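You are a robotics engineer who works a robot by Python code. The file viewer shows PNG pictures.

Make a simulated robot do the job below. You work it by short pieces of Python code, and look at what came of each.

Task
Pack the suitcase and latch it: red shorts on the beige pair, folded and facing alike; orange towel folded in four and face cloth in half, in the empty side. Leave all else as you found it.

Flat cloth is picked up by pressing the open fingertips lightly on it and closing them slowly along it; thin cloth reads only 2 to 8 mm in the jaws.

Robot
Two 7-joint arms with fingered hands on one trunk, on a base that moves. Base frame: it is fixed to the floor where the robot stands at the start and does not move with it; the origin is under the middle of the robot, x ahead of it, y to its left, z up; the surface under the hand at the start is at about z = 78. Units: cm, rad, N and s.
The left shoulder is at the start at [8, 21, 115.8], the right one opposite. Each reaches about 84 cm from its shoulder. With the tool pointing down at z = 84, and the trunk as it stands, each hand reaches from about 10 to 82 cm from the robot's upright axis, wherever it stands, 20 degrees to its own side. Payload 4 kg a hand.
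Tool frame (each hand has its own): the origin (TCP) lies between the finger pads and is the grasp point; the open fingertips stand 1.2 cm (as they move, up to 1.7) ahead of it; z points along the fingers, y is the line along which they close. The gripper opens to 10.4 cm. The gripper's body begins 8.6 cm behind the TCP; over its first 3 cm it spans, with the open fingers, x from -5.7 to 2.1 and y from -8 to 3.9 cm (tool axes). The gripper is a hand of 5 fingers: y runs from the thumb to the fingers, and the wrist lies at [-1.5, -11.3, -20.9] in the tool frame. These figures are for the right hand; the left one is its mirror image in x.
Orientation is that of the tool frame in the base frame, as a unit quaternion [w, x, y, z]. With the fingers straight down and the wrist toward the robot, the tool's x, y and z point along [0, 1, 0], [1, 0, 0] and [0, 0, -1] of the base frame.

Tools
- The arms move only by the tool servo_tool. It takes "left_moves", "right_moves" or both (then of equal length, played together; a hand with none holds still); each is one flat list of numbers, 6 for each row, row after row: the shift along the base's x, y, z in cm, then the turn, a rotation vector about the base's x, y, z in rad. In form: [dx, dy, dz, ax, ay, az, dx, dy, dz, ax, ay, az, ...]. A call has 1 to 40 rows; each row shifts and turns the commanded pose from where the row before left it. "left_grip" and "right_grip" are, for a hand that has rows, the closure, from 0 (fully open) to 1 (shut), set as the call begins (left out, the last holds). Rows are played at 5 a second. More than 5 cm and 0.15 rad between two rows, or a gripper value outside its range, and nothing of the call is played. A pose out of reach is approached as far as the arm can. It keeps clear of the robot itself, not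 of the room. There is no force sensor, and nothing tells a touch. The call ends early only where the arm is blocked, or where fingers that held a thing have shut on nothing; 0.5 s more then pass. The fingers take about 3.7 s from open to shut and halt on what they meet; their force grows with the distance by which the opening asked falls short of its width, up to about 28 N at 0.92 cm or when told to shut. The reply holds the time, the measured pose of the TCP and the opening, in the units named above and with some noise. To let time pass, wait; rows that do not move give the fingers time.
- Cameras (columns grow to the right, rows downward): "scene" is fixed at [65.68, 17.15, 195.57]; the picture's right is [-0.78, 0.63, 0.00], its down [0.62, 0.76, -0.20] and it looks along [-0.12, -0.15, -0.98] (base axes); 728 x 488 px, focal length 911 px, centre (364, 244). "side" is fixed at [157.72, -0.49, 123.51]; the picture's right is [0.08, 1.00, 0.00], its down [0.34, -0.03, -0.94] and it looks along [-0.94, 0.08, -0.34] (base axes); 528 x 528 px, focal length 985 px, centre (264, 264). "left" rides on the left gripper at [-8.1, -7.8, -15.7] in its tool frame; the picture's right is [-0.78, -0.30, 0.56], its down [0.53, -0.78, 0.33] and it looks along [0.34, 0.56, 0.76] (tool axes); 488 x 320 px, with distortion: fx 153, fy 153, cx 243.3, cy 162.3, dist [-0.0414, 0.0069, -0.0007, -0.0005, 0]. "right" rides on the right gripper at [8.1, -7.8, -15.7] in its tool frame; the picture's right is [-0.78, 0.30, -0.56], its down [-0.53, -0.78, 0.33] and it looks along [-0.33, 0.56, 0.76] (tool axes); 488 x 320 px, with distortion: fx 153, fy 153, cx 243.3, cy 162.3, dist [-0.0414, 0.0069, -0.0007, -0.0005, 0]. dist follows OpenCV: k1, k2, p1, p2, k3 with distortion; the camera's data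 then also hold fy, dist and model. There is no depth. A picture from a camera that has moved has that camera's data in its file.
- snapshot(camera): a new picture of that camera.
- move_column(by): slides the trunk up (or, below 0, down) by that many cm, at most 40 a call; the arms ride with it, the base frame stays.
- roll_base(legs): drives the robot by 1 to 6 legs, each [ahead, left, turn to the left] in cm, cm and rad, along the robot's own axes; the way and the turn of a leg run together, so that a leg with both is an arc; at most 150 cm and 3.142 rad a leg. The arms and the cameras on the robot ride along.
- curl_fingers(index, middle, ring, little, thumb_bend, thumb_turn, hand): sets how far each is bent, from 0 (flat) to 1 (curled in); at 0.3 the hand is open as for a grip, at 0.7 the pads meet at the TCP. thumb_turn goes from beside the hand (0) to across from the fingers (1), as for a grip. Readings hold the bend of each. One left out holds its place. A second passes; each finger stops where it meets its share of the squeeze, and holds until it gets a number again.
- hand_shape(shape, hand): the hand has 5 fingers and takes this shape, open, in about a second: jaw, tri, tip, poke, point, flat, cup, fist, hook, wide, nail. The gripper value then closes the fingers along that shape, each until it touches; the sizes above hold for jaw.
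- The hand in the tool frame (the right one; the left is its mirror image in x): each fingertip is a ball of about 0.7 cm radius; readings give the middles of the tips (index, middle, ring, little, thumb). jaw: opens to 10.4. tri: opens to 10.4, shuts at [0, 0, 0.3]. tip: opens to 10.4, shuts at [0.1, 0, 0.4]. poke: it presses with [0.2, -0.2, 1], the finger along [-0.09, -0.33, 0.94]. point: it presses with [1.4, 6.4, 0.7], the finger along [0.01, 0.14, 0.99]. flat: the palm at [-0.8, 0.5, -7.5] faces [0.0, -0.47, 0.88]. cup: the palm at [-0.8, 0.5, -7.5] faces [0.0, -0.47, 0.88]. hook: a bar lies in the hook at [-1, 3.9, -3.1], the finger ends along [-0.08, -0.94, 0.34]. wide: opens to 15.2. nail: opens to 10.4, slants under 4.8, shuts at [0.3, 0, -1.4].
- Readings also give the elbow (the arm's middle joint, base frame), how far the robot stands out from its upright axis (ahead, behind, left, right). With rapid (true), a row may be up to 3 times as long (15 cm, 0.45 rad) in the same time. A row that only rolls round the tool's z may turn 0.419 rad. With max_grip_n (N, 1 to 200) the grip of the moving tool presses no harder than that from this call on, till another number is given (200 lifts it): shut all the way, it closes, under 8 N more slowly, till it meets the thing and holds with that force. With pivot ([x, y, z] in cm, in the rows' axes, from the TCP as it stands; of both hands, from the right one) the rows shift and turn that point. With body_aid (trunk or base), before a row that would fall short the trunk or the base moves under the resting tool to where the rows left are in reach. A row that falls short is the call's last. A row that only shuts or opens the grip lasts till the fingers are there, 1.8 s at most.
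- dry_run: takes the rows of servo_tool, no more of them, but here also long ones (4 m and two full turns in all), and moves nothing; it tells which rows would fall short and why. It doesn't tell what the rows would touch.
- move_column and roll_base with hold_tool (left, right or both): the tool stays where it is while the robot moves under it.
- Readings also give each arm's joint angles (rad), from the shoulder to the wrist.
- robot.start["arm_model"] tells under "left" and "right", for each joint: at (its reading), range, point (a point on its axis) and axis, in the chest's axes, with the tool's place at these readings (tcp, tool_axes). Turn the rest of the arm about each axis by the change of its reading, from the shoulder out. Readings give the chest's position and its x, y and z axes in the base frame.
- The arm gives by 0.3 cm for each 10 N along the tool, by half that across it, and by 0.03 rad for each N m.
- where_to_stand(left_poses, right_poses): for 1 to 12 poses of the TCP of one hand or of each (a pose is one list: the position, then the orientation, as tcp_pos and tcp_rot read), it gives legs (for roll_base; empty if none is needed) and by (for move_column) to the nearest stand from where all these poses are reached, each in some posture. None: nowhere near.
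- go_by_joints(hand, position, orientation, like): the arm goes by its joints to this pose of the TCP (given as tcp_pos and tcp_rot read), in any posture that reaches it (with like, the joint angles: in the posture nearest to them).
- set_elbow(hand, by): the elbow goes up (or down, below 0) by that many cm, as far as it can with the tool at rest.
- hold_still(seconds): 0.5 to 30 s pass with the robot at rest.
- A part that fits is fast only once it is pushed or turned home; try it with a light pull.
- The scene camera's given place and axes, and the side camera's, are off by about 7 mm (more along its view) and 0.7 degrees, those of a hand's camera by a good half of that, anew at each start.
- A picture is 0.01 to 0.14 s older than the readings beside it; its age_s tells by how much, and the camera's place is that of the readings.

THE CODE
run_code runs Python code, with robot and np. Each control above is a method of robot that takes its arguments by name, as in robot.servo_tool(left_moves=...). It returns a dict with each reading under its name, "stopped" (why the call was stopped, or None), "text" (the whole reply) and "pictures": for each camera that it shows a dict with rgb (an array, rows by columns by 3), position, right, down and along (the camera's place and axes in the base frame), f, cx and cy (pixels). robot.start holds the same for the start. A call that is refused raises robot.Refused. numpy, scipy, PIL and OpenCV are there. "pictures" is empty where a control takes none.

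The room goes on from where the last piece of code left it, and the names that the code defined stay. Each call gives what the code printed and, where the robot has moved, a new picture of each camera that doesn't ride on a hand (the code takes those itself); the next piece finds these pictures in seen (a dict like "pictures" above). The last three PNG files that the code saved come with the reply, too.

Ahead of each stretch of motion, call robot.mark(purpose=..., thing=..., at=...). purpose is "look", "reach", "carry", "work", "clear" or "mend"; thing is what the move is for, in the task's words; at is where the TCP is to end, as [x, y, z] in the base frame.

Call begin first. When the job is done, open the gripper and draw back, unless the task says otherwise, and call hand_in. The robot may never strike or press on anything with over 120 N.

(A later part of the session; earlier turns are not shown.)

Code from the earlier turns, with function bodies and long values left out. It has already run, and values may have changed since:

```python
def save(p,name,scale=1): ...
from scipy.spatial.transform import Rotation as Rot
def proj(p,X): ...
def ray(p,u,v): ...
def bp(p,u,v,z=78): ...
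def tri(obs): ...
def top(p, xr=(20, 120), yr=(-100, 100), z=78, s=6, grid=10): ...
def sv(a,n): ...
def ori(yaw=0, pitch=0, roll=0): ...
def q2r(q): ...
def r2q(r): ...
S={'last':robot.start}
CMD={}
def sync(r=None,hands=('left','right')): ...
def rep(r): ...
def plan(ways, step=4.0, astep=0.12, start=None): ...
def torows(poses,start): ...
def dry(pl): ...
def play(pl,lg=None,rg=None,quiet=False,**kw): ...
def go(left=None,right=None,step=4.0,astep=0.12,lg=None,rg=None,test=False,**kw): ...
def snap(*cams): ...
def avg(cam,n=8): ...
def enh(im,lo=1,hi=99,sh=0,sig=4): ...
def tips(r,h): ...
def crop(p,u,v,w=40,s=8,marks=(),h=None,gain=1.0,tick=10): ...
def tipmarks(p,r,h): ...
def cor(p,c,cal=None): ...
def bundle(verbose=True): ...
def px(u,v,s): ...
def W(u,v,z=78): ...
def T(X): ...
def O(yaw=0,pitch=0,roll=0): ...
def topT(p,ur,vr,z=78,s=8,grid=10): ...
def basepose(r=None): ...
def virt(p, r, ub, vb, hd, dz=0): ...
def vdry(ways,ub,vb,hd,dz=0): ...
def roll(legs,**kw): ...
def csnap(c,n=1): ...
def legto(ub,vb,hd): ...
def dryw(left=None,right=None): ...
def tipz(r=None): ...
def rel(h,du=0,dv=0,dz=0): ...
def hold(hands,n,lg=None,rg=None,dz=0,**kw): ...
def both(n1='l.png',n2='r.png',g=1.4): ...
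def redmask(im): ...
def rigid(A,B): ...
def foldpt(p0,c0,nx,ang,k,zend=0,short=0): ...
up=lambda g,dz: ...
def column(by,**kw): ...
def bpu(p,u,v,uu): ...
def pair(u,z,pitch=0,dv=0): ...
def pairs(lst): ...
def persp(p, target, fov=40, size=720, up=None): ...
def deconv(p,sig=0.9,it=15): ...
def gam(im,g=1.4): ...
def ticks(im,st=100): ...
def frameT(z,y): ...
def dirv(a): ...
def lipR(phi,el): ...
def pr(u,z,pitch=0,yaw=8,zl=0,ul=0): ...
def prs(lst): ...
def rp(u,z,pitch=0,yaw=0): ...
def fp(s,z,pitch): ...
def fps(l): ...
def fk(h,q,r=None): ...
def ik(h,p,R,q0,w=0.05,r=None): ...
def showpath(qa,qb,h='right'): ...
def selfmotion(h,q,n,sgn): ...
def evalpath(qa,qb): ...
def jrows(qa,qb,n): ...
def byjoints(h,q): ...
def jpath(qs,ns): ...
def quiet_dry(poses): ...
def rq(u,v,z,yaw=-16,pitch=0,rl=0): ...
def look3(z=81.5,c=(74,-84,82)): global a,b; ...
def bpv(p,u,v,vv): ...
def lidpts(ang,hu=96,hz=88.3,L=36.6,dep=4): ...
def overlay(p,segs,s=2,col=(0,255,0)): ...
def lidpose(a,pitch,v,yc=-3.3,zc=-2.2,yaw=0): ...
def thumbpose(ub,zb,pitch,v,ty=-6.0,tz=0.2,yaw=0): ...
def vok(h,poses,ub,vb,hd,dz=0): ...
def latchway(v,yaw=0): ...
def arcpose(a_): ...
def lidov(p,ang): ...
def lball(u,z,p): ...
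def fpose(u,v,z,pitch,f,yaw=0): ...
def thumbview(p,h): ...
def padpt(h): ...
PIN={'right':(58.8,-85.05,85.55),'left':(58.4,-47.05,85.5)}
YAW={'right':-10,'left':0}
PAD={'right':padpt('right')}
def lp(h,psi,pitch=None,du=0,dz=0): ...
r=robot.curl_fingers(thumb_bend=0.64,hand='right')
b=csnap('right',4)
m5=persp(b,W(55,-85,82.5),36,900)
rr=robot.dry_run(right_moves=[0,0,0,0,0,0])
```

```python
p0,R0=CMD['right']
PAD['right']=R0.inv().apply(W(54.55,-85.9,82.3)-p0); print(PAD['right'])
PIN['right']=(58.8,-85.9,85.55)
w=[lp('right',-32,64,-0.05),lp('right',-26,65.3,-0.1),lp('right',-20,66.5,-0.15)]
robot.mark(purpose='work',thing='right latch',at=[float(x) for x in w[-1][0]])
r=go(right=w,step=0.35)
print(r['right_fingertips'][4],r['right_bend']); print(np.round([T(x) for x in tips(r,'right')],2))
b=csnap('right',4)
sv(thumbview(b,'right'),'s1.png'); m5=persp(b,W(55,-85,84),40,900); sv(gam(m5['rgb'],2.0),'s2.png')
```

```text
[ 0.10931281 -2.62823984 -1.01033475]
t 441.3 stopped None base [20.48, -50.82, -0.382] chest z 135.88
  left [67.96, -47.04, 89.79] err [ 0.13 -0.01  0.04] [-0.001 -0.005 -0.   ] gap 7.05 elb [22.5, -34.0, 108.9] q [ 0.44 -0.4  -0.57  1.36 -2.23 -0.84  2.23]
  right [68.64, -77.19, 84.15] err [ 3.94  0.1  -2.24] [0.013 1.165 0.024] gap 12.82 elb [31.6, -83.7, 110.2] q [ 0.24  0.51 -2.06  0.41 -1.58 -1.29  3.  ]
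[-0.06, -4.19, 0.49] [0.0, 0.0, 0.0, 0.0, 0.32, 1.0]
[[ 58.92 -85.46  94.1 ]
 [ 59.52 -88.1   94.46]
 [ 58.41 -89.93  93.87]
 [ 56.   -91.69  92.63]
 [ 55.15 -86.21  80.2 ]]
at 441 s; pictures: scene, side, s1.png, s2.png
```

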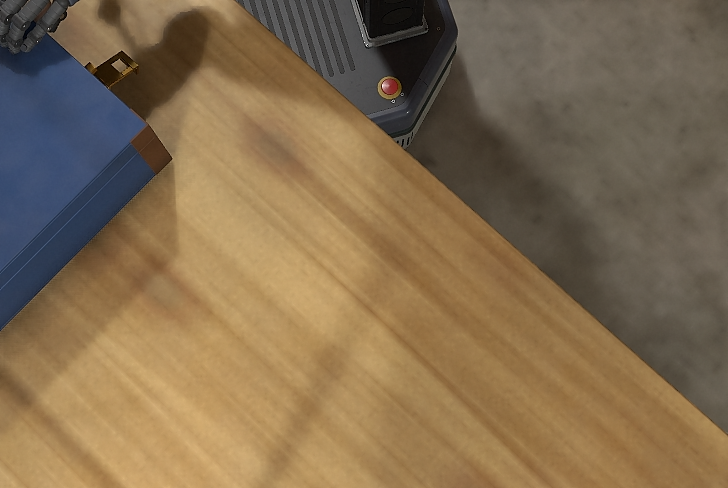

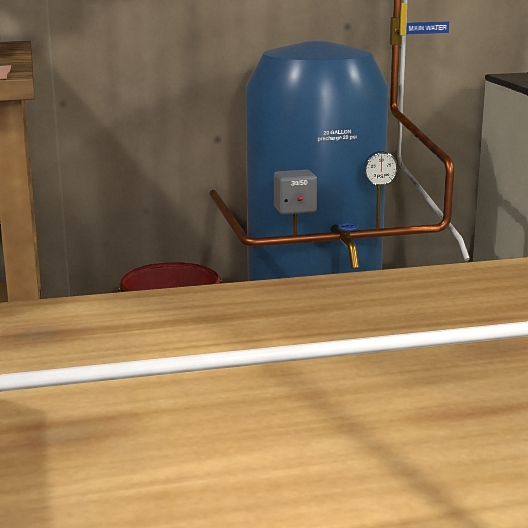

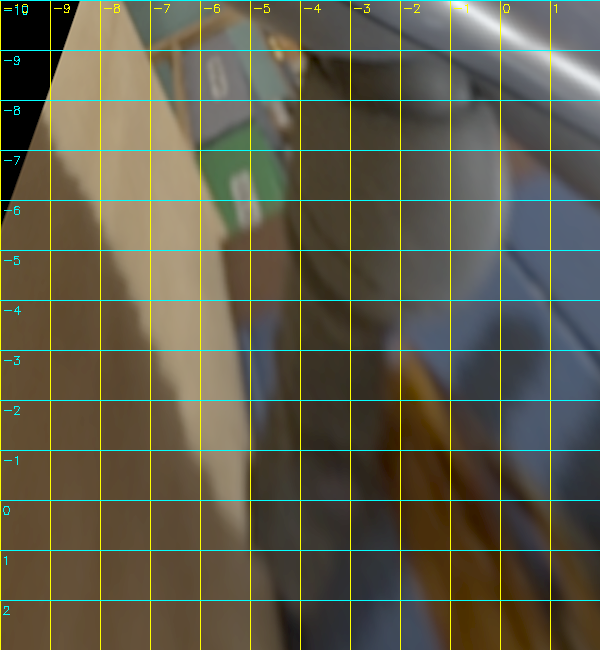

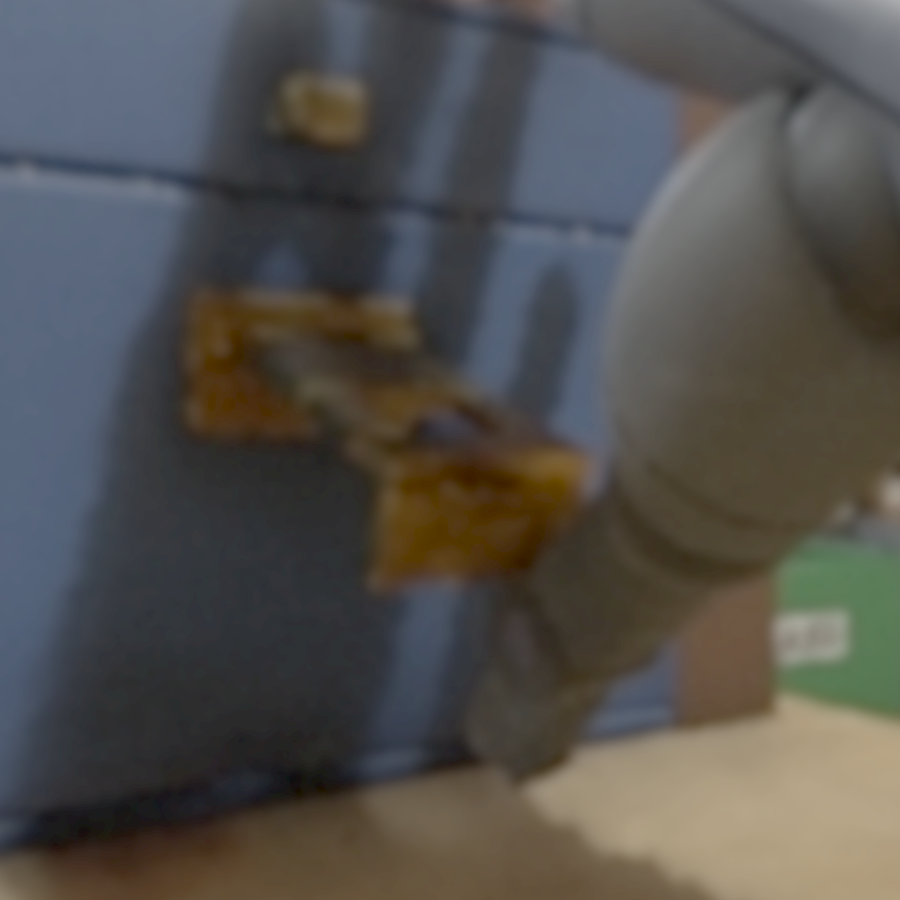

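```python
print(S['last']['text'][:700])
Rprev=R0
R0=Rot.from_matrix(np.array([[0,1,0],[1,0,0],[0,0,-1.]]).T)
print('check',(O(-10,63)*Rprev.inv()).magnitude())
rr=robot.dry_run(right_moves=[0,0,0,0,0,0]); print(rr['text']); print(np.round(tips(S['last'],'right'),2))
```

```text
t: 441.3
left_tcp_pos: [67.96, -47.04, 89.79]
left_tcp_rot: [0.268, 0.596, 0.691, 0.309]
left_finger_gap: 7.05
left_shape: jaw
left_bend: [0.44, 0.44, 0.44, 0.44, 0.42, 0.99]
left_fingertips: [[-0.59, 4.13, 0.38], [1.05, 4.2, 0.39], [2.78, 4.21, 0.11], [4.17, 4.34, -1.23], [0.01, -4.12, 0.22]]
left_joint angles: [0.44, -0.401, -0.572, 1.365, -2.234, -0.843, 2.234]
left_elbow: [22.5, -34.0, 108.9]
right_tcp_pos: [68.64, -77.19, 84.15]
right_tcp_rot: [0.374, 0.611, 0.596, 0.362]
right_finger_gap: 12.82
right_shape: fingers
right_bend: [0.0, 0.0, 0.0, 0.0, 0.32, 1.0]
right_fingertips: [[1.28, 9.81, -2.69], [-1.22, 10.6, -1.92], [-3.21, 9.72, -2.34], [-5.36, 7.66, -3.61], [-0.06, -4.19, 0.49]]
r
check 0.0
every row is in reach
right fingertips at the last pose, as now bent (base frame): [[70.8, -76.0, 94.0], [71.8, -78.3, 94.4], [70.8, -80.4, 93.9], [68.8, -82.5, 92.6], [67.2, -77.2, 80.2]]
[[ 70.77 -75.93  94.1 ]
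 [ 71.75 -78.46  94.46]
 [ 70.92 -80.43  93.87]
 [ 68.79 -82.53  92.63]
 [ 67.16 -77.22  80.2 ]]
at 441 s; pictures: scene, side
```

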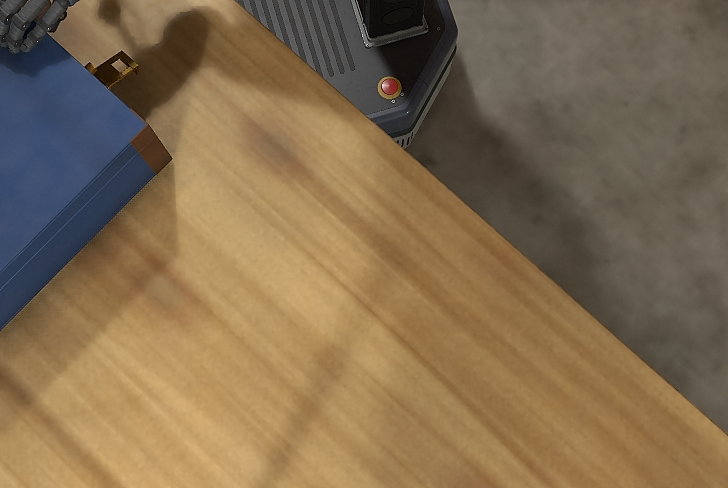

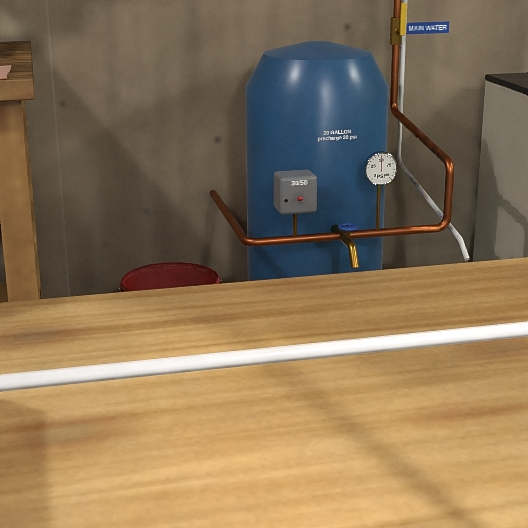

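```python
print([l for l in S['last']['text'].split('\n')[-4:]])
sync(hands=('right',))
pc_,Rc_=CMD['right']
PAD['right']=Rc_.inv().apply(W(54.55,-85.9,82.3)-pc_); print(PAD['right'])
w=[lp('right',-32,62.5,-0.05),lp('right',-26,62.5,-0.1),lp('right',-20,62.5,-0.15)]
dev=max((R*Rc_.inv()).magnitude() for p,R in w); print(dev,[T(p).tolist() for p,R in w],T(pc_))
if dev<0.06 and dryw(right=w):
    robot.mark(purpose='work',thing='right latch',at=[float(x) for x in w[-1][0]])
    r=go(right=w,step=0.35)
    print(r['right_fingertips'][4],r['right_bend']); print(np.round([T(x) for x in tips(r,'right')],2))
    b=csnap('right',4)
    sv(thumbview(b,'right'),'s1.png'); m5=persp(b,W(55,-85,84),40,900); sv(gam(m5['rgb'],2.0),'s2.png')
```

```text
['robot x, y, heading: [20.48, -50.82, -0.382]', 'stands out: [59.0, 27.0, 30.0, 33.0]', 'chest position: [20.63, -50.89, 135.88]', 'chest axes: [[0.9271, -0.3748, -0.0013], [0.3748, 0.9271, 0.0004], [0.0011, -0.0008, 1.0]]']
[ 0.12932707 -2.61990352 -1.04742191]
0.005650073215788572 [[56.3, -86.4, 84.56], [55.98, -86.4, 85.04], [55.71, -86.4, 85.56]] [ 56.63 -86.39  84.15]
every row is in reach
t 443.0 stopped None base [20.48, -50.82, -0.382] chest z 135.88
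  left [67.98, -47.04, 89.79] err [ 0.15 -0.01  0.04] [-0.001 -0.003  0.002] gap 6.99 elb [22.5, -34.0, 108.9] q [ 0.44 -0.4  -0.57  1.36 -2.23 -0.84  2.23]
  right [67.77, -77.34, 85.52] err [ 0.04 -0.01 -0.04] [-0.004 -0.004  0.001] gap 12.96 elb [30.3, -86.1, 110.7] q [ 0.41  0.54 -2.15  0.58 -1.61 -1.28  2.91]
[-0.12, -4.34, 0.55] [0.0, 0.0, 0.0, 0.0, 0.32, 1.0]
[[ 58.04 -85.48  95.47]
 [ 58.73 -88.03  95.86]
 [ 57.53 -89.95  95.24]
 [ 55.12 -91.71  94.  ]
 [ 54.25 -86.28  81.41]]
at 443 s; pictures: scene, side, s1.png, s2.png
```

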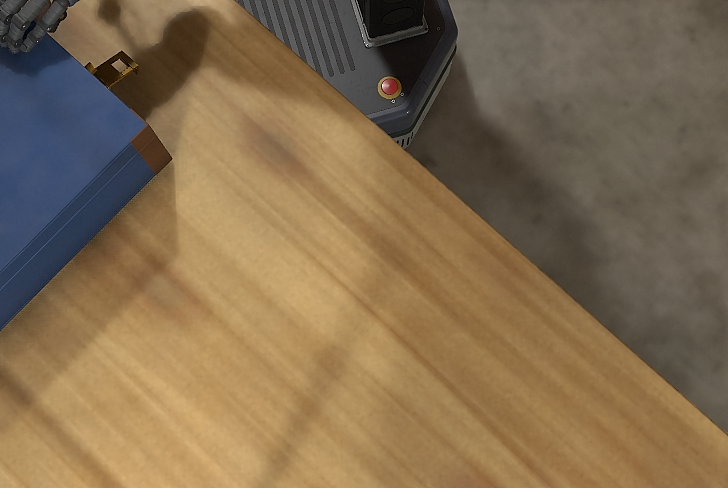

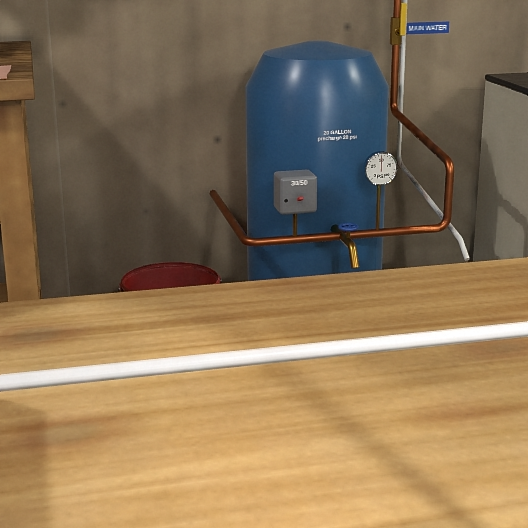

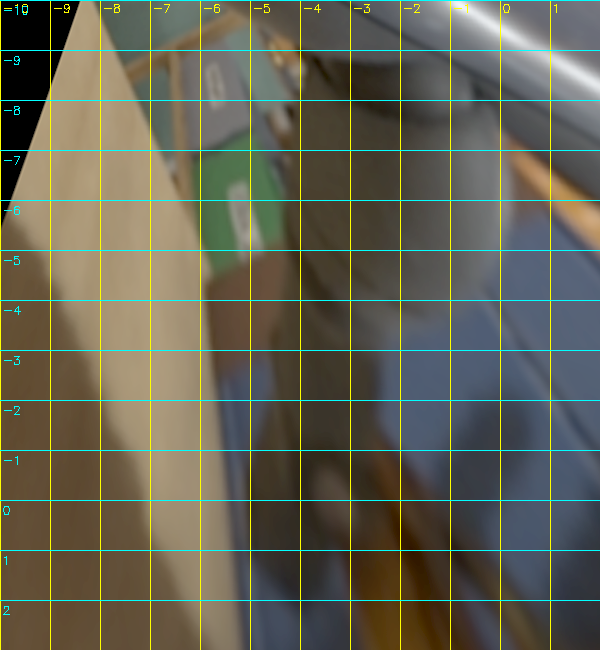

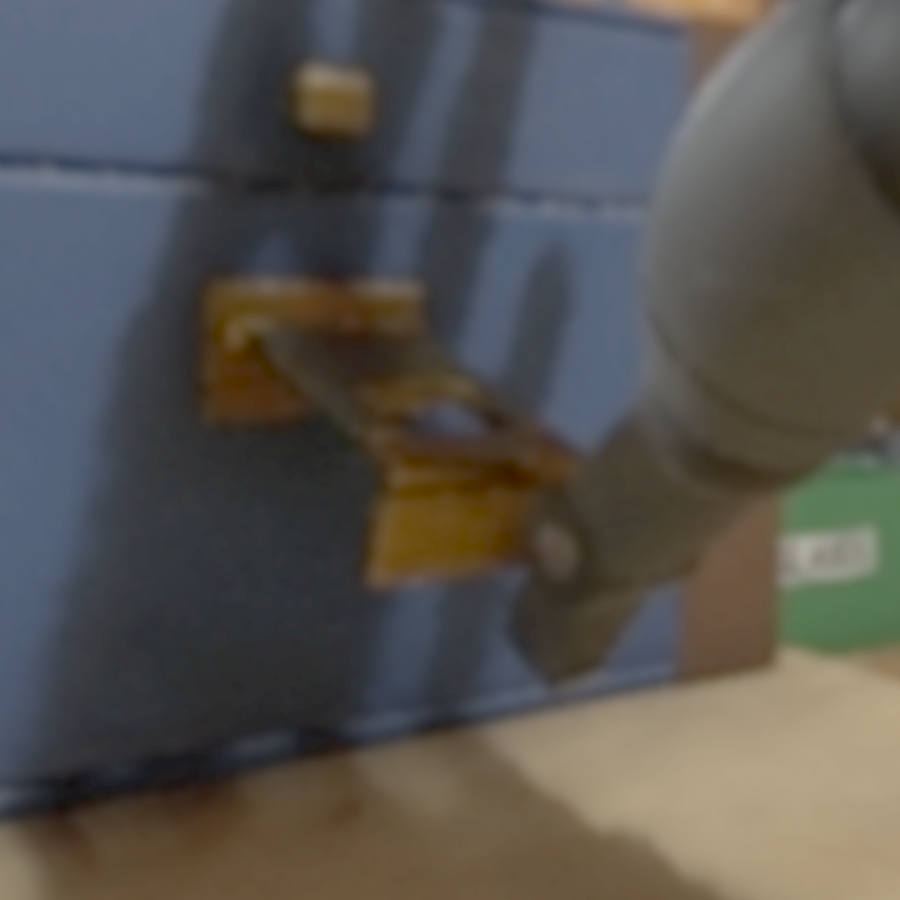

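```python
robot.mark(purpose='mend',thing='right latch',at=[float(x) for x in W(52.3,-85.2,84.6)])
w1=[(W(53.6,-85.9,85.4),O(-10,61.5))]; w2=[(W(52.3,-85.2,84.6),O(-10,60))]
if dryw(right=w1+w2):
    r=go(right=w1,step=1.1,quiet=True)
    r=go(right=w2,step=0.12,rg=0.6,max_grip_n=200)
    print(r['right_fingertips'],r['right_bend'],r['right_shape']); print(np.round([T(x) for x in tips(r,'right')],2))
    b=csnap('right',4)
    sv(thumbview(b,'right'),'s1.png'); m5=persp(b,W(54,-85,84),40,900); sv(gam(m5['rgb'],2.0),'s2.png')
```

```text
every row is in reach
t 447.2 stopped None base [20.48, -50.82, -0.382] chest z 135.88
  left [67.98, -47.07, 89.79] err [ 0.15 -0.04  0.04] [-0.001 -0.005 -0.   ] gap 7.05 elb [22.5, -34.0, 108.9] q [ 0.44 -0.4  -0.57  1.36 -2.23 -0.84  2.23]
  right [64.21, -76.55, 84.51] err [ 0.02  0.1  -0.09] [-0.001 -0.002  0.001] gap 4.16 elb [27.9, -87.5, 110.6] q [ 0.59  0.52 -2.29  0.72 -1.63 -1.27  2.84]
[[0.56, 2.79, 0.43], [-1.08, 2.78, 0.4], [-2.65, 2.78, 0.07], [-4.24, 2.97, -1.22], [-0.06, -2.87, 0.29]] [0.54, 0.54, 0.54, 0.54, 0.54, 1.0] jaw
[[ 54.17 -84.86  86.71]
 [ 53.86 -86.47  86.72]
 [ 53.31 -87.97  86.89]
 [ 52.02 -89.36  87.7 ]
 [ 51.17 -84.97  81.88]]
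at 447 s; pictures: scene, side, s1.png, s2.png
```

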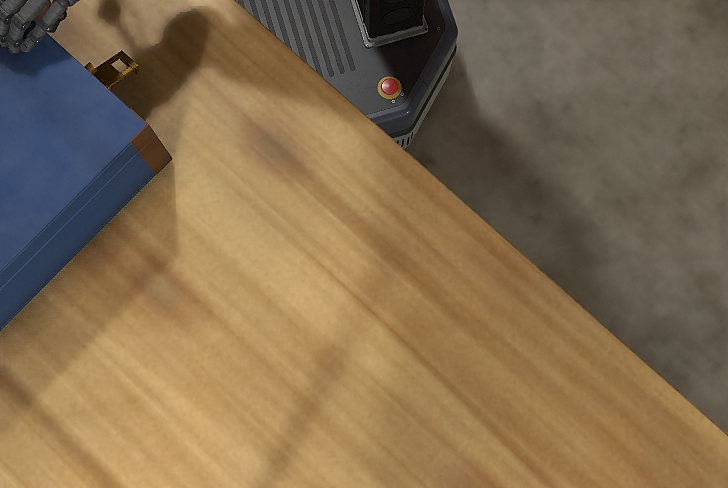

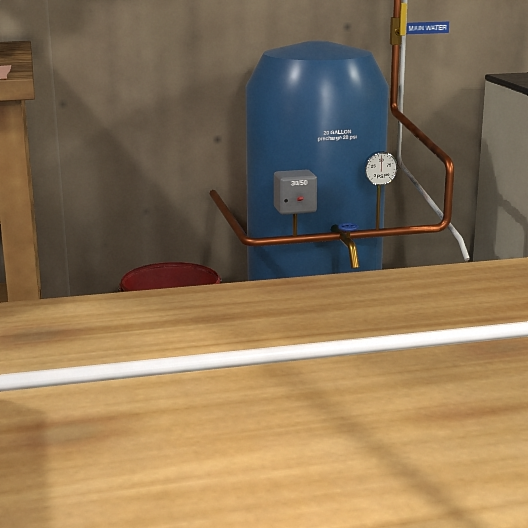

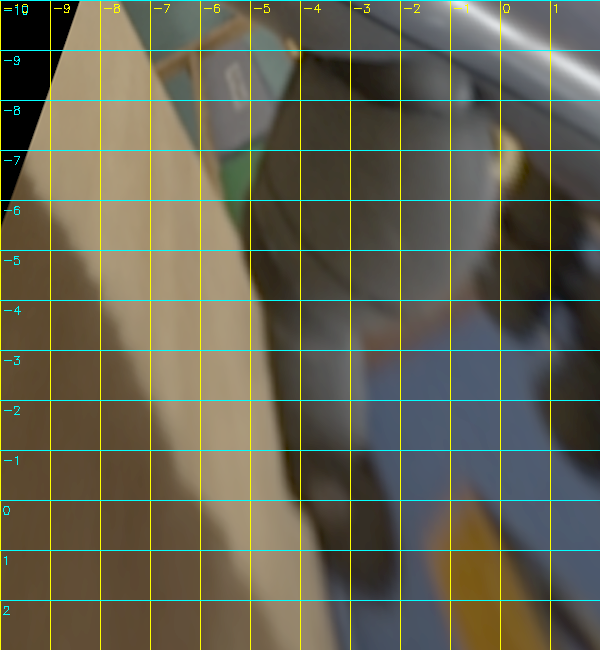

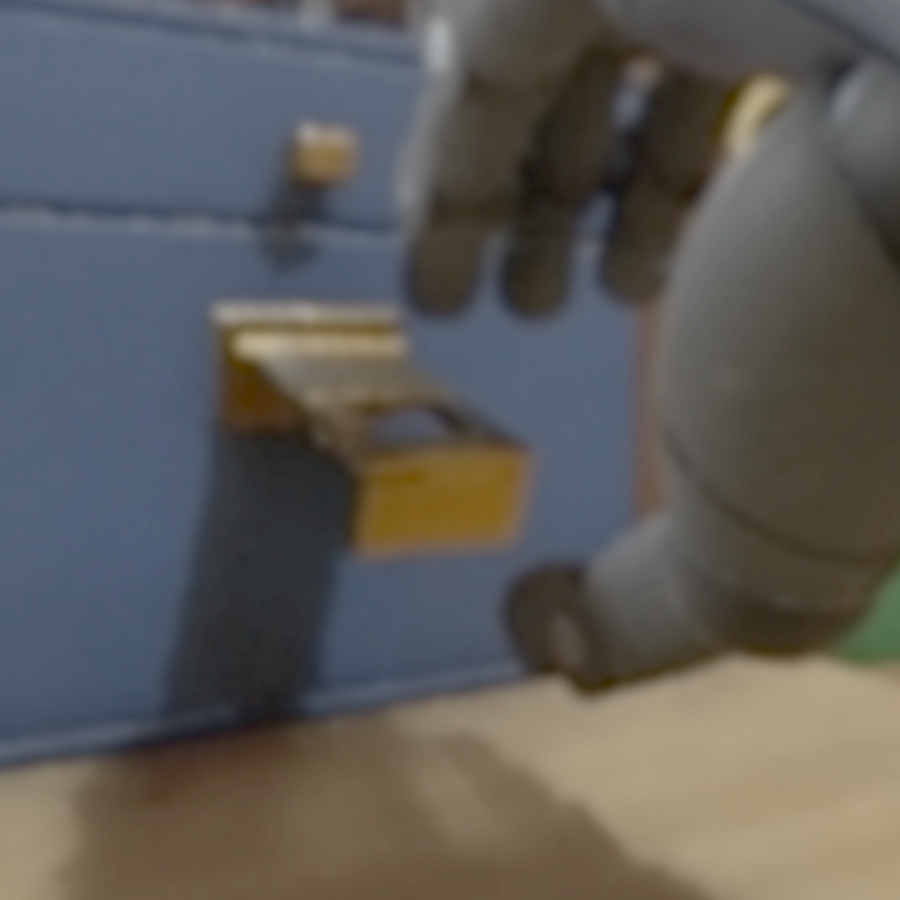

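```python
PIN['right']=(58.8,-85.05,85.55); PAD['right']=np.array([-0.06,-2.35,-0.5])
def lp(h,psi,pitch=None,du=0,dz=0):
    u0,v0,z0=PIN[h]; p=np.interp(psi,[-37.5,0,30,45,58,72.6],[60,60,55,50,43,33]) if pitch is None else pitch
    return fpose(u0-5.35*np.cos(np.radians(psi))+du,v0,z0+5.35*np.sin(np.radians(psi))+dz,p,PAD[h],YAW[h])
app=[lp('right',-37.5,60,-2.2,-0.45),lp('right',-37.5,60,0,-0.35)]
sw1=[lp('right',x) for x in [-37.5,-32,-26,-20,-13,-6]]
ft=np.array(S['last']['right_fingertips'])
for p,R in app+sw1[::2]: print([T(p+R.apply(f)).tolist() for f in ft[[0,4]]],'wrist',T(p+R.apply([-1.5,-11.3,-20.9])))
if dryw(right=app+sw1+[lp('right',x) for x in [10,30,45,58,72.6]]):
    robot.mark(purpose='work',thing='right latch',at=[float(x) for x in sw1[-1][0]])
    r=go(right=app+sw1,step=[1,0.8]+[0.7]*6)
    print(r['right_fingertips'][4],r['right_bend']); print(np.round([T(x) for x in tips(r,'right')],2))
    b=csnap('right',4)
    sv(thumbview(b,'right'),'s1.png'); m5=persp(b,W(55,-85,86),40,900); sv(gam(m5['rgb'],2.0),'s2.png')
```

```text
[[55.79, -85.03, 85.83], [52.77, -85.12, 81.0]] wrist [ 30.3  -82.62  84.29]
[[57.99, -85.03, 85.93], [54.97, -85.12, 81.1]] wrist [ 32.5  -82.62  84.39]
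[[57.99, -85.03, 86.28], [54.97, -85.12, 81.45]] wrist [ 32.5  -82.62  84.74]
[[57.42, -85.03, 87.19], [54.41, -85.12, 82.36]] wrist [ 31.94 -82.62  85.65]
[[57.02, -85.03, 88.33], [54.0, -85.12, 83.5]] wrist [ 31.53 -82.62  86.8 ]
every row is in reach
t 449.9 stopped None base [20.47, -50.82, -0.382] chest z 135.87
  left [67.96, -47.07, 89.79] err [ 0.13 -0.04  0.04] [-0.001 -0.003  0.002] gap 7.02 elb [22.5, -34.0, 108.9] q [ 0.44 -0.4  -0.57  1.36 -2.23 -0.84  2.23]
  right [66.72, -76.23, 86.54] err [-0.22  0.08 -0.24] [-0.002  0.003  0.001] gap 4.32 elb [28.8, -88.3, 111.4] q [ 0.57  0.58 -2.23  0.79 -1.61 -1.21  2.78]
[-0.05, -3.27, 0.26] [0.54, 0.54, 0.54, 0.54, 0.51, 1.0]
[[ 56.71 -84.91  88.73]
 [ 56.4  -86.52  88.74]
 [ 55.85 -88.02  88.91]
 [ 54.57 -89.4   89.73]
 [ 53.46 -84.97  83.58]]
at 450 s; pictures: scene, side, s1.png, s2.png
```

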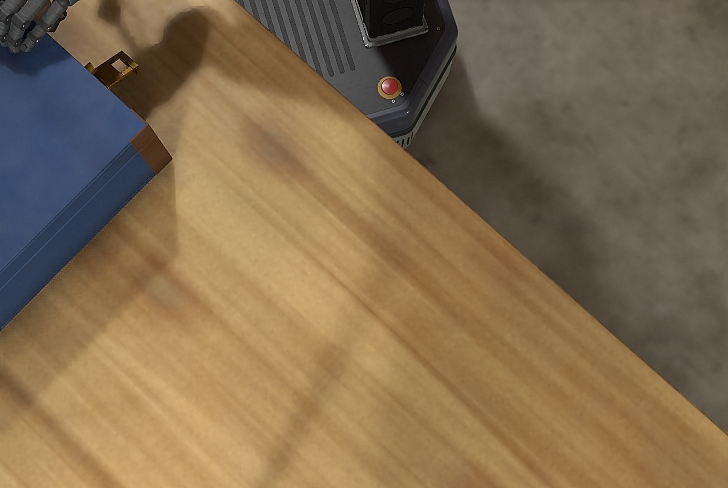

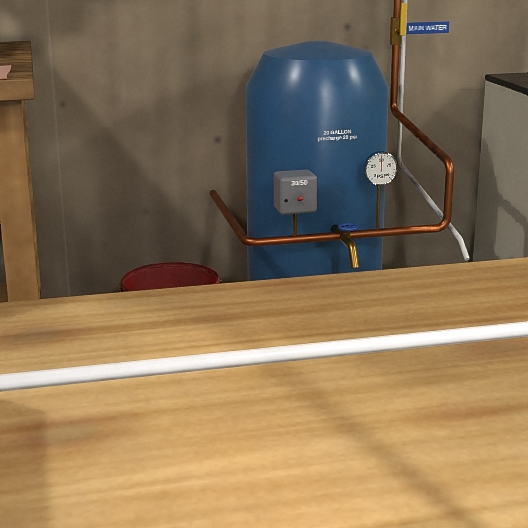

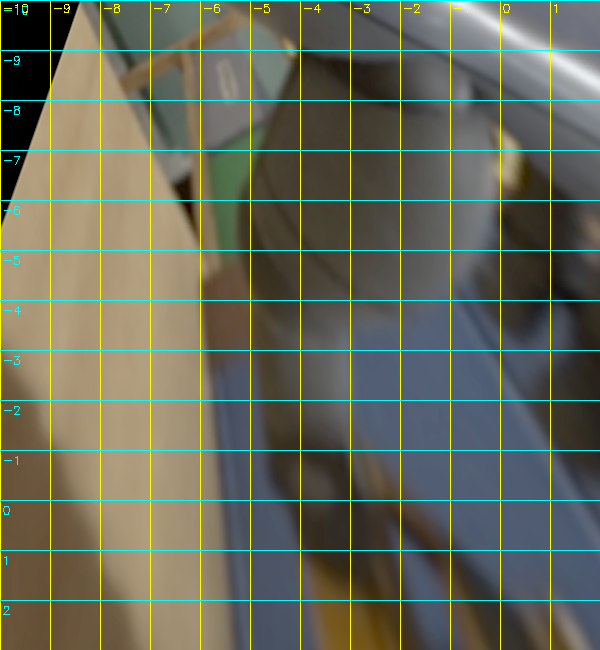

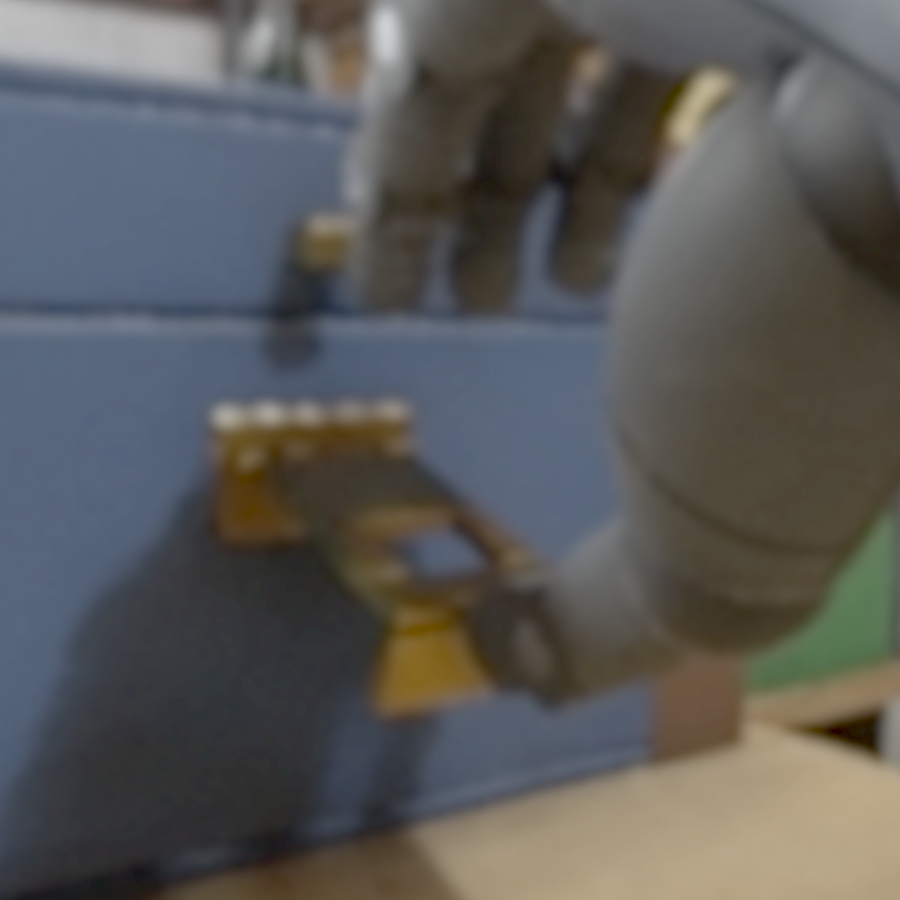

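```python
print('lip corner now',bpv(m5,378,714,-83.47))
def bpose(h,u,v,z,pitch,rl,yaw,f): 
    R=O(yaw,pitch,rl); return (W(u,v,z)-R.apply(f),R)
fb=np.array([-0.06,-2.95,0.29])
for rl in (12,18,24):
  for yw in (-10,-18):
    w=[bpose('right',52.6,-85.05,83.2,60,rl/3,yw,fb),bpose('right',52.8,-85.05,81.2,61,rl*0.8,yw,fb),bpose('right',55.7,-85.05,81.0,61.5,rl,yw,fb),bpose('right',55.7,-85.05,82.5,61.5,rl,yw,fb),bpose('right',54.7,-85.05,86,60,rl,yw,fb),bpose('right',56.5,-85.05,90,40,rl/2,yw,fb)]
    p,R=w[2]
    print(rl,yw,quiet_dry(w),[T(p+R.apply(f)).tolist() for f in [ft[0],ft[1],ft[3],[-1.5,-11.3,-20.9],[-5.7,-5,-10]]])
```

```text
lip corner now [ 54.56 -83.47  82.31]
12 -10 (False, 'right hand would fall short: row 2, 3, 4 (row 2: joint 7 at its end (1 is at the shoulder); short by 0.7 cm an') [[58.44, -85.97, 86.0], [58.13, -87.54, 85.66], [56.25, -90.55, 85.92], [33.09, -83.08, 83.41], [44.76, -89.38, 82.87]]
12 -18 (False, 'right hand would fall short: row 3 (row 3: joint 7 at its end (1 is at the shoulder); short by 1.3 cm and 0.01') [[58.29, -86.34, 86.0], [57.76, -87.86, 85.66], [55.48, -90.57, 85.92], [33.59, -79.95, 83.41], [44.26, -87.81, 82.87]]
18 -10 (False, 'right hand would fall short: row 2, 3, 4, 5 (row 2: joint 7 at its end (1 is at the shoulder); short by 1.3 cm') [[58.35, -86.48, 85.93], [58.05, -88.01, 85.42], [56.17, -91.03, 85.34], [33.05, -83.32, 83.19], [44.73, -89.54, 82.21]]
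18 -18 (False, 'right hand would fall short: row 2, 3, 4 (row 2: joint 7 at its end (1 is at the shoulder); short by 0.3 cm an') [[58.13, -86.84, 85.93], [57.62, -88.31, 85.42], [55.33, -91.03, 85.34], [33.51, -80.18, 83.19], [44.21, -87.97, 82.21]]
24 -10 (False, 'right hand would fall short: row 2, 3, 4, 5 (row 2: joint 7 at its end (1 is at the shoulder); short by 1.8 cm') [[58.27, -86.98, 85.8], [57.97, -88.46, 85.14], [56.09, -91.44, 84.71], [33.01, -83.53, 82.95], [44.72, -89.63, 81.55]]
24 -18 (False, 'right hand would fall short: row 2, 3, 4, 5 (row 2: joint 7 at its end (1 is at the shoulder); short by 0.9 cm') [[57.97, -87.32, 85.8], [57.48, -88.74, 85.14], [55.2, -91.44, 84.71], [33.44, -80.39, 82.95], [44.19, -88.06, 81.55]]
at 450 s; pictures: scene, side
```

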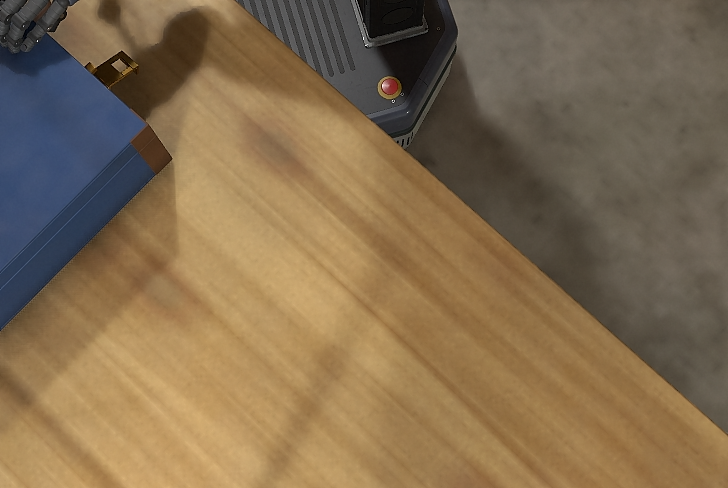

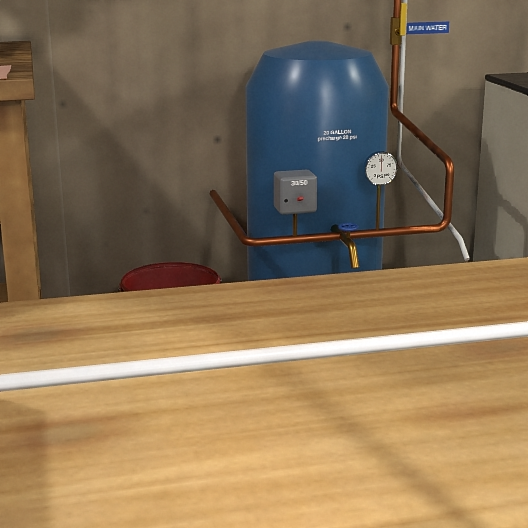

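```python
st=(12.84,-53.27,-30.3)
def rway(rl=18,yw=-10,v=-85.05): return [bpose('right',52.6,v,83.2,60,rl/3,yw,fb),bpose('right',52.8,v,81.2,61,rl*0.8,yw,fb),bpose('right',55.7,v,81.0,61.5,rl,yw,fb),bpose('right',55.7,v,82.5,61.5,rl,yw,fb),bpose('right',54.7,v,86,60,rl,yw,fb),bpose('right',56.5,v,90,40,rl/2,yw,fb)]
def lway(rl=-18,yw=0,v=-47.05): return [CMD['left'],bpose('left',54,-54,88,52,0,0,fb),bpose('left',51,-49,84,58,rl/2,yw,fb),bpose('left',52.6,v,81.2,61,rl*0.8,yw,fb),bpose('left',55.3,v,80.9,61.5,rl,yw,fb),bpose('left',55.3,v,82.5,61.5,rl,yw,fb),bpose('left',54.3,v,86,60,rl,yw,fb),bpose('left',56.1,v,90,40,rl/2,yw,fb)]
for dz in (0,-4,-7,-10,-14):
    print(dz,vok('right',rway(),*st,dz),[vok('left',lway(yw=y_),*st,dz) for y_ in (0,10)])
```

```text
0 (False, 'right hand would fall short: row 2, 3, 4, 5 (row 2: joint 7 at its end (1 is at the shoulder); short') [(True, 'every row is in reach'), (True, 'every row is in reach')]
-4 (False, 'right hand would fall short: row 3, 4 (row 3: joint 7 at its end (1 is at the shoulder); short by 2.') [(True, 'every row is in reach'), (True, 'every row is in reach')]
-7 (True, 'every row is in reach') [(True, 'every row is in reach'), (True, 'every row is in reach')]
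-10 (True, 'every row is in reach') [(True, 'every row is in reach'), (True, 'every row is in reach')]
-14 (True, 'every row is in reach') [(True, 'every row is in reach'), (True, 'every row is in reach')]
at 450 s; pictures: scene, side
```

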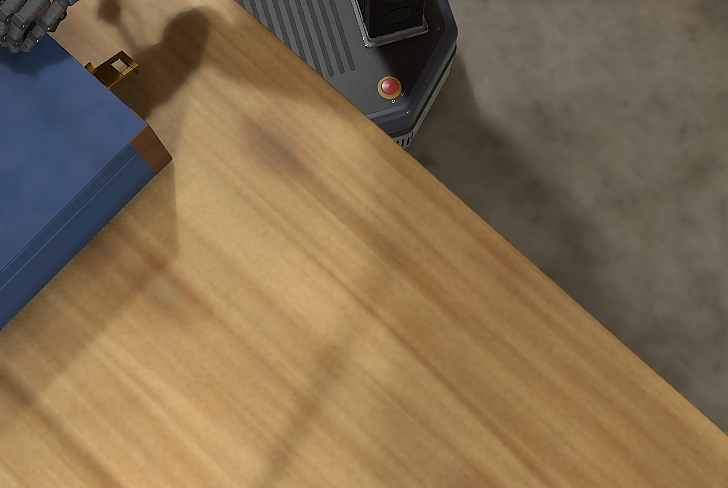

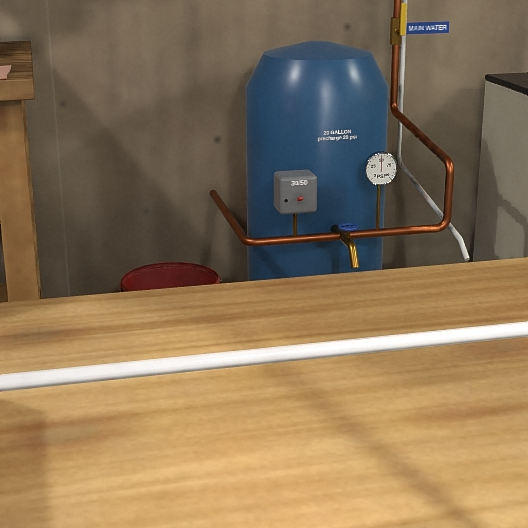

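```python
w=rway()
robot.mark(purpose='mend',thing='right latch',at=[float(x) for x in w[2][0]])
r=go(right=[bpose('right',52.4,-85.05,83.3,60,2,-10,fb)],step=0.8,quiet=True)
keep=dict(CMD)
r=column(-8,hold_tool='both')
print({h:np.round(CMD[h][0]-keep[h][0],2) for h in CMD})
print(np.round([T(x) for x in tips(r,'left')],2),r['left_bend'])
for h in CMD:
    d=robot.dry_run(**{h+'_moves':[0]*6}); print(d['text'].split('\n')[-1]); print(np.round(tips(r,h),2)[[0,4]])
if dryw(right=w[1:]):
    r=go(right=w[1:3],step=[1,0.8],astep=0.08,rg=0.57)
    print(r['right_fingertips'][4],r['right_bend']); print(np.round([T(x) for x in tips(r,'right')],2))
    b=csnap('right',4)
    sv(thumbview(b,'right'),'s1.png'); m5=persp(b,W(55,-85,84),40,900); sv(gam(m5['rgb'],2.0),'s2.png')
```

```text
t 452.5 stopped None base [20.48, -50.82, -0.382] chest z 129.19
  left [67.95, -47.05, 89.84] err [0. 0. 0.] [0. 0. 0.] gap 7.1 elb [19.4, -35.1, 104.0] q [ 0.5  -0.52 -0.59  1.64 -2.18 -0.7   2.03]
  right [65.52, -76.5, 85.99] err [0. 0. 0.] [0. 0. 0.] gap 4.08 elb [26.3, -92.7, 107.2] q [ 0.81  0.7  -2.36  1.16 -1.57 -1.16  2.62]
{'left': array([ 0.12, -0.02,  0.09]), 'right': array([ 0.04,  0.05, -0.01])}
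[[ 63.45 -57.11  92.67]
 [ 63.33 -55.34  92.66]
 [ 63.24 -53.68  92.9 ]
 [ 62.33 -52.29  93.88]
 [ 57.77 -56.47  86.62]] [0.44, 0.44, 0.44, 0.44, 0.42, 0.99]
left fingertips at the last pose, as now bent (base frame): [[71.1, -47.2, 92.5], [70.8, -45.5, 92.5], [70.5, -44.0, 92.7], [69.3, -42.6, 93.7], [65.4, -47.4, 86.4]]
[[ 71.12 -47.23  92.67]
 [ 65.4  -47.43  86.62]]
right fingertips at the last pose, as now bent (base frame): [[67.3, -76.0, 88.2], [67.2, -77.7, 88.1], [66.8, -79.3, 88.3], [65.8, -80.8, 89.0], [64.3, -76.3, 83.3]]
[[ 67.3  -76.07  88.21]
 [ 64.31 -76.38  83.36]]
every row is in reach
t 454.9 stopped None base [20.48, -50.82, -0.382] chest z 129.01
  left [67.96, -47.04, 89.81] err [ 0.01  0.01 -0.03] [ 0.001 -0.001  0.001] gap 7.1 elb [19.4, -35.1, 103.8] q [ 0.5  -0.52 -0.59  1.65 -2.18 -0.7   2.03]
  right [68.53, -76.8, 83.73] err [-0.13  0.02  0.11] [-0.006  0.005 -0.001] gap 4.43 elb [29.5, -90.2, 106.1] q [ 0.6   0.66 -2.24  0.92 -1.51 -1.19  3.01]
[0.03, -3.2, 0.33] [0.52, 0.52, 0.53, 0.53, 0.54, 1.0]
[[ 58.32 -86.45  86.23]
 [ 57.97 -88.08  85.74]
 [ 57.41 -89.59  85.45]
 [ 56.18 -91.04  85.72]
 [ 55.51 -84.85  80.92]]
at 455 s; pictures: scene, side, s1.png, s2.png
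```

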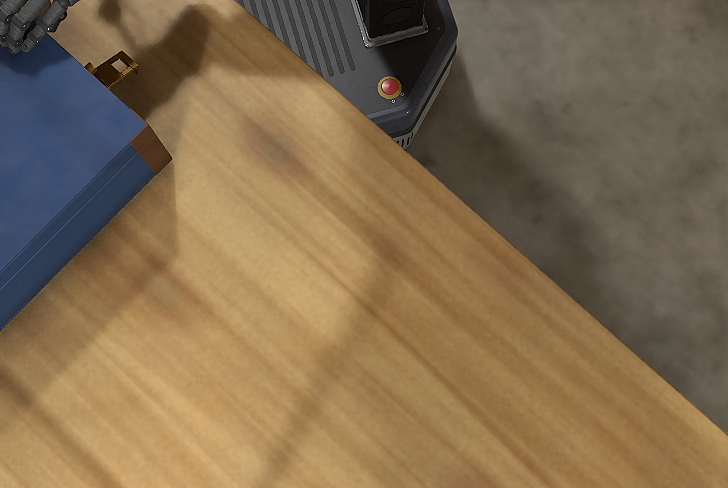

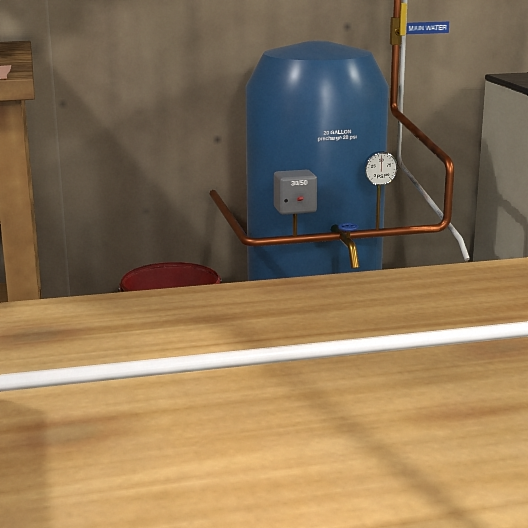

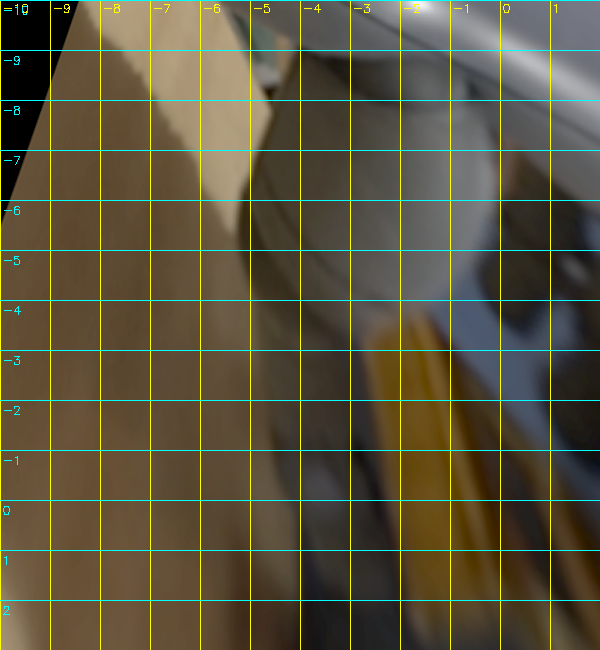

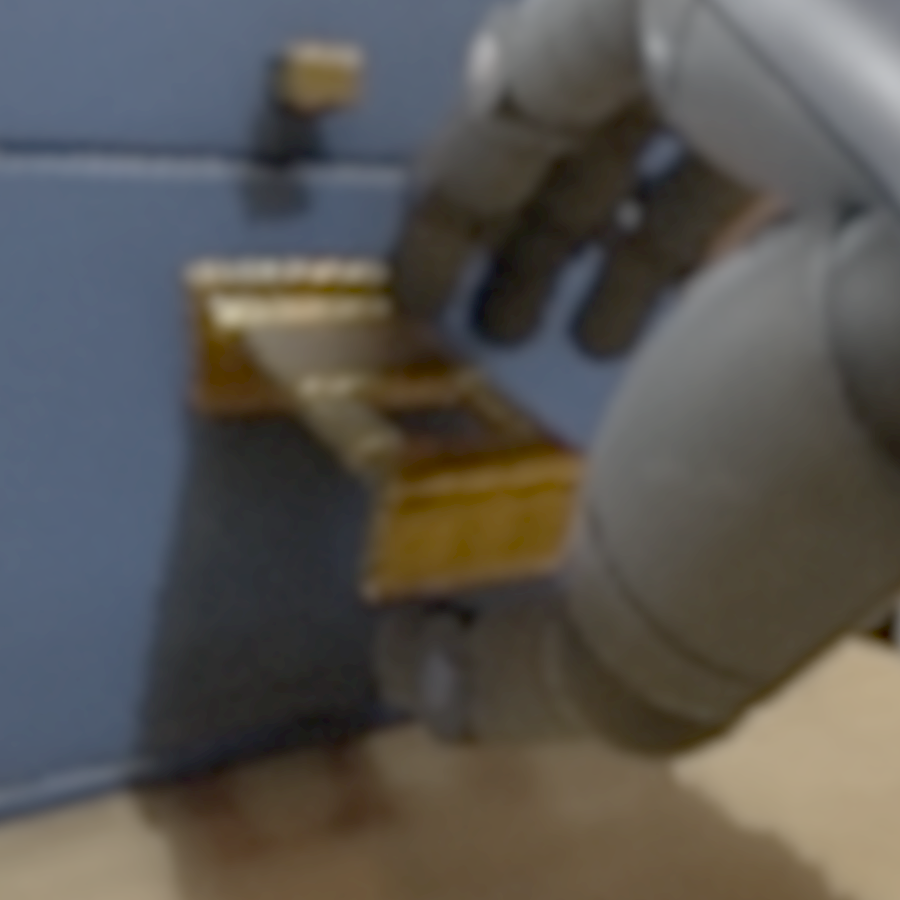

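```python
fb=np.array([0.03,-3.15,0.33])
def rb(u,z,pitch=61,rl=17,v=-84.95): return bpose('right',u,v,z,pitch,rl,-10,fb)
print(T(CMD['right'][0]+CMD['right'][1].apply(fb)))
w=[rb(55.6,81.4),rb(55.45,82.3)]
def rl_look(c=(55,-85,85)):
    global b,m5
    r=S['last']; print('thumb',r['right_fingertips'][4],T(tips(r,'right')[4]),'index',T(tips(r,'right')[0]),'left tips',T(tips(r,'left')[0]))
    b=csnap('right',4); m5=persp(b,W(*c),42,900); sv(gam(m5['rgb'],2.0),'s2.png')
if dryw(right=w):
    robot.mark(purpose='work',thing='right latch',at=[float(x) for x in w[-1][0]])
    r=go(right=w,step=0.35); rl_look()
```

```text
[ 55.67 -84.9   80.84]
every row is in reach
t 456.4 stopped None base [20.48, -50.82, -0.382] chest z 128.95
  left [67.99, -47.05, 89.81] err [ 0.04  0.   -0.03] [ 0.001 -0.001  0.001] gap 7.05 elb [19.3, -35.1, 103.8] q [ 0.5  -0.52 -0.59  1.65 -2.18 -0.7   2.03]
  right [68.46, -76.86, 84.87] err [-0.02 -0.01 -0.21] [ 0.004 -0.004  0.003] gap 4.72 elb [27.2, -90.7, 105.5] q [ 0.71  0.64 -2.19  0.99 -1.63 -1.11  2.97]
thumb [-0.15, -3.42, 0.27] [ 55.24 -85.03  81.84] index [ 58.27 -86.52  87.27] left tips [ 63.49 -57.12  92.65]
at 456 s; pictures: scene, side, s2.png
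```

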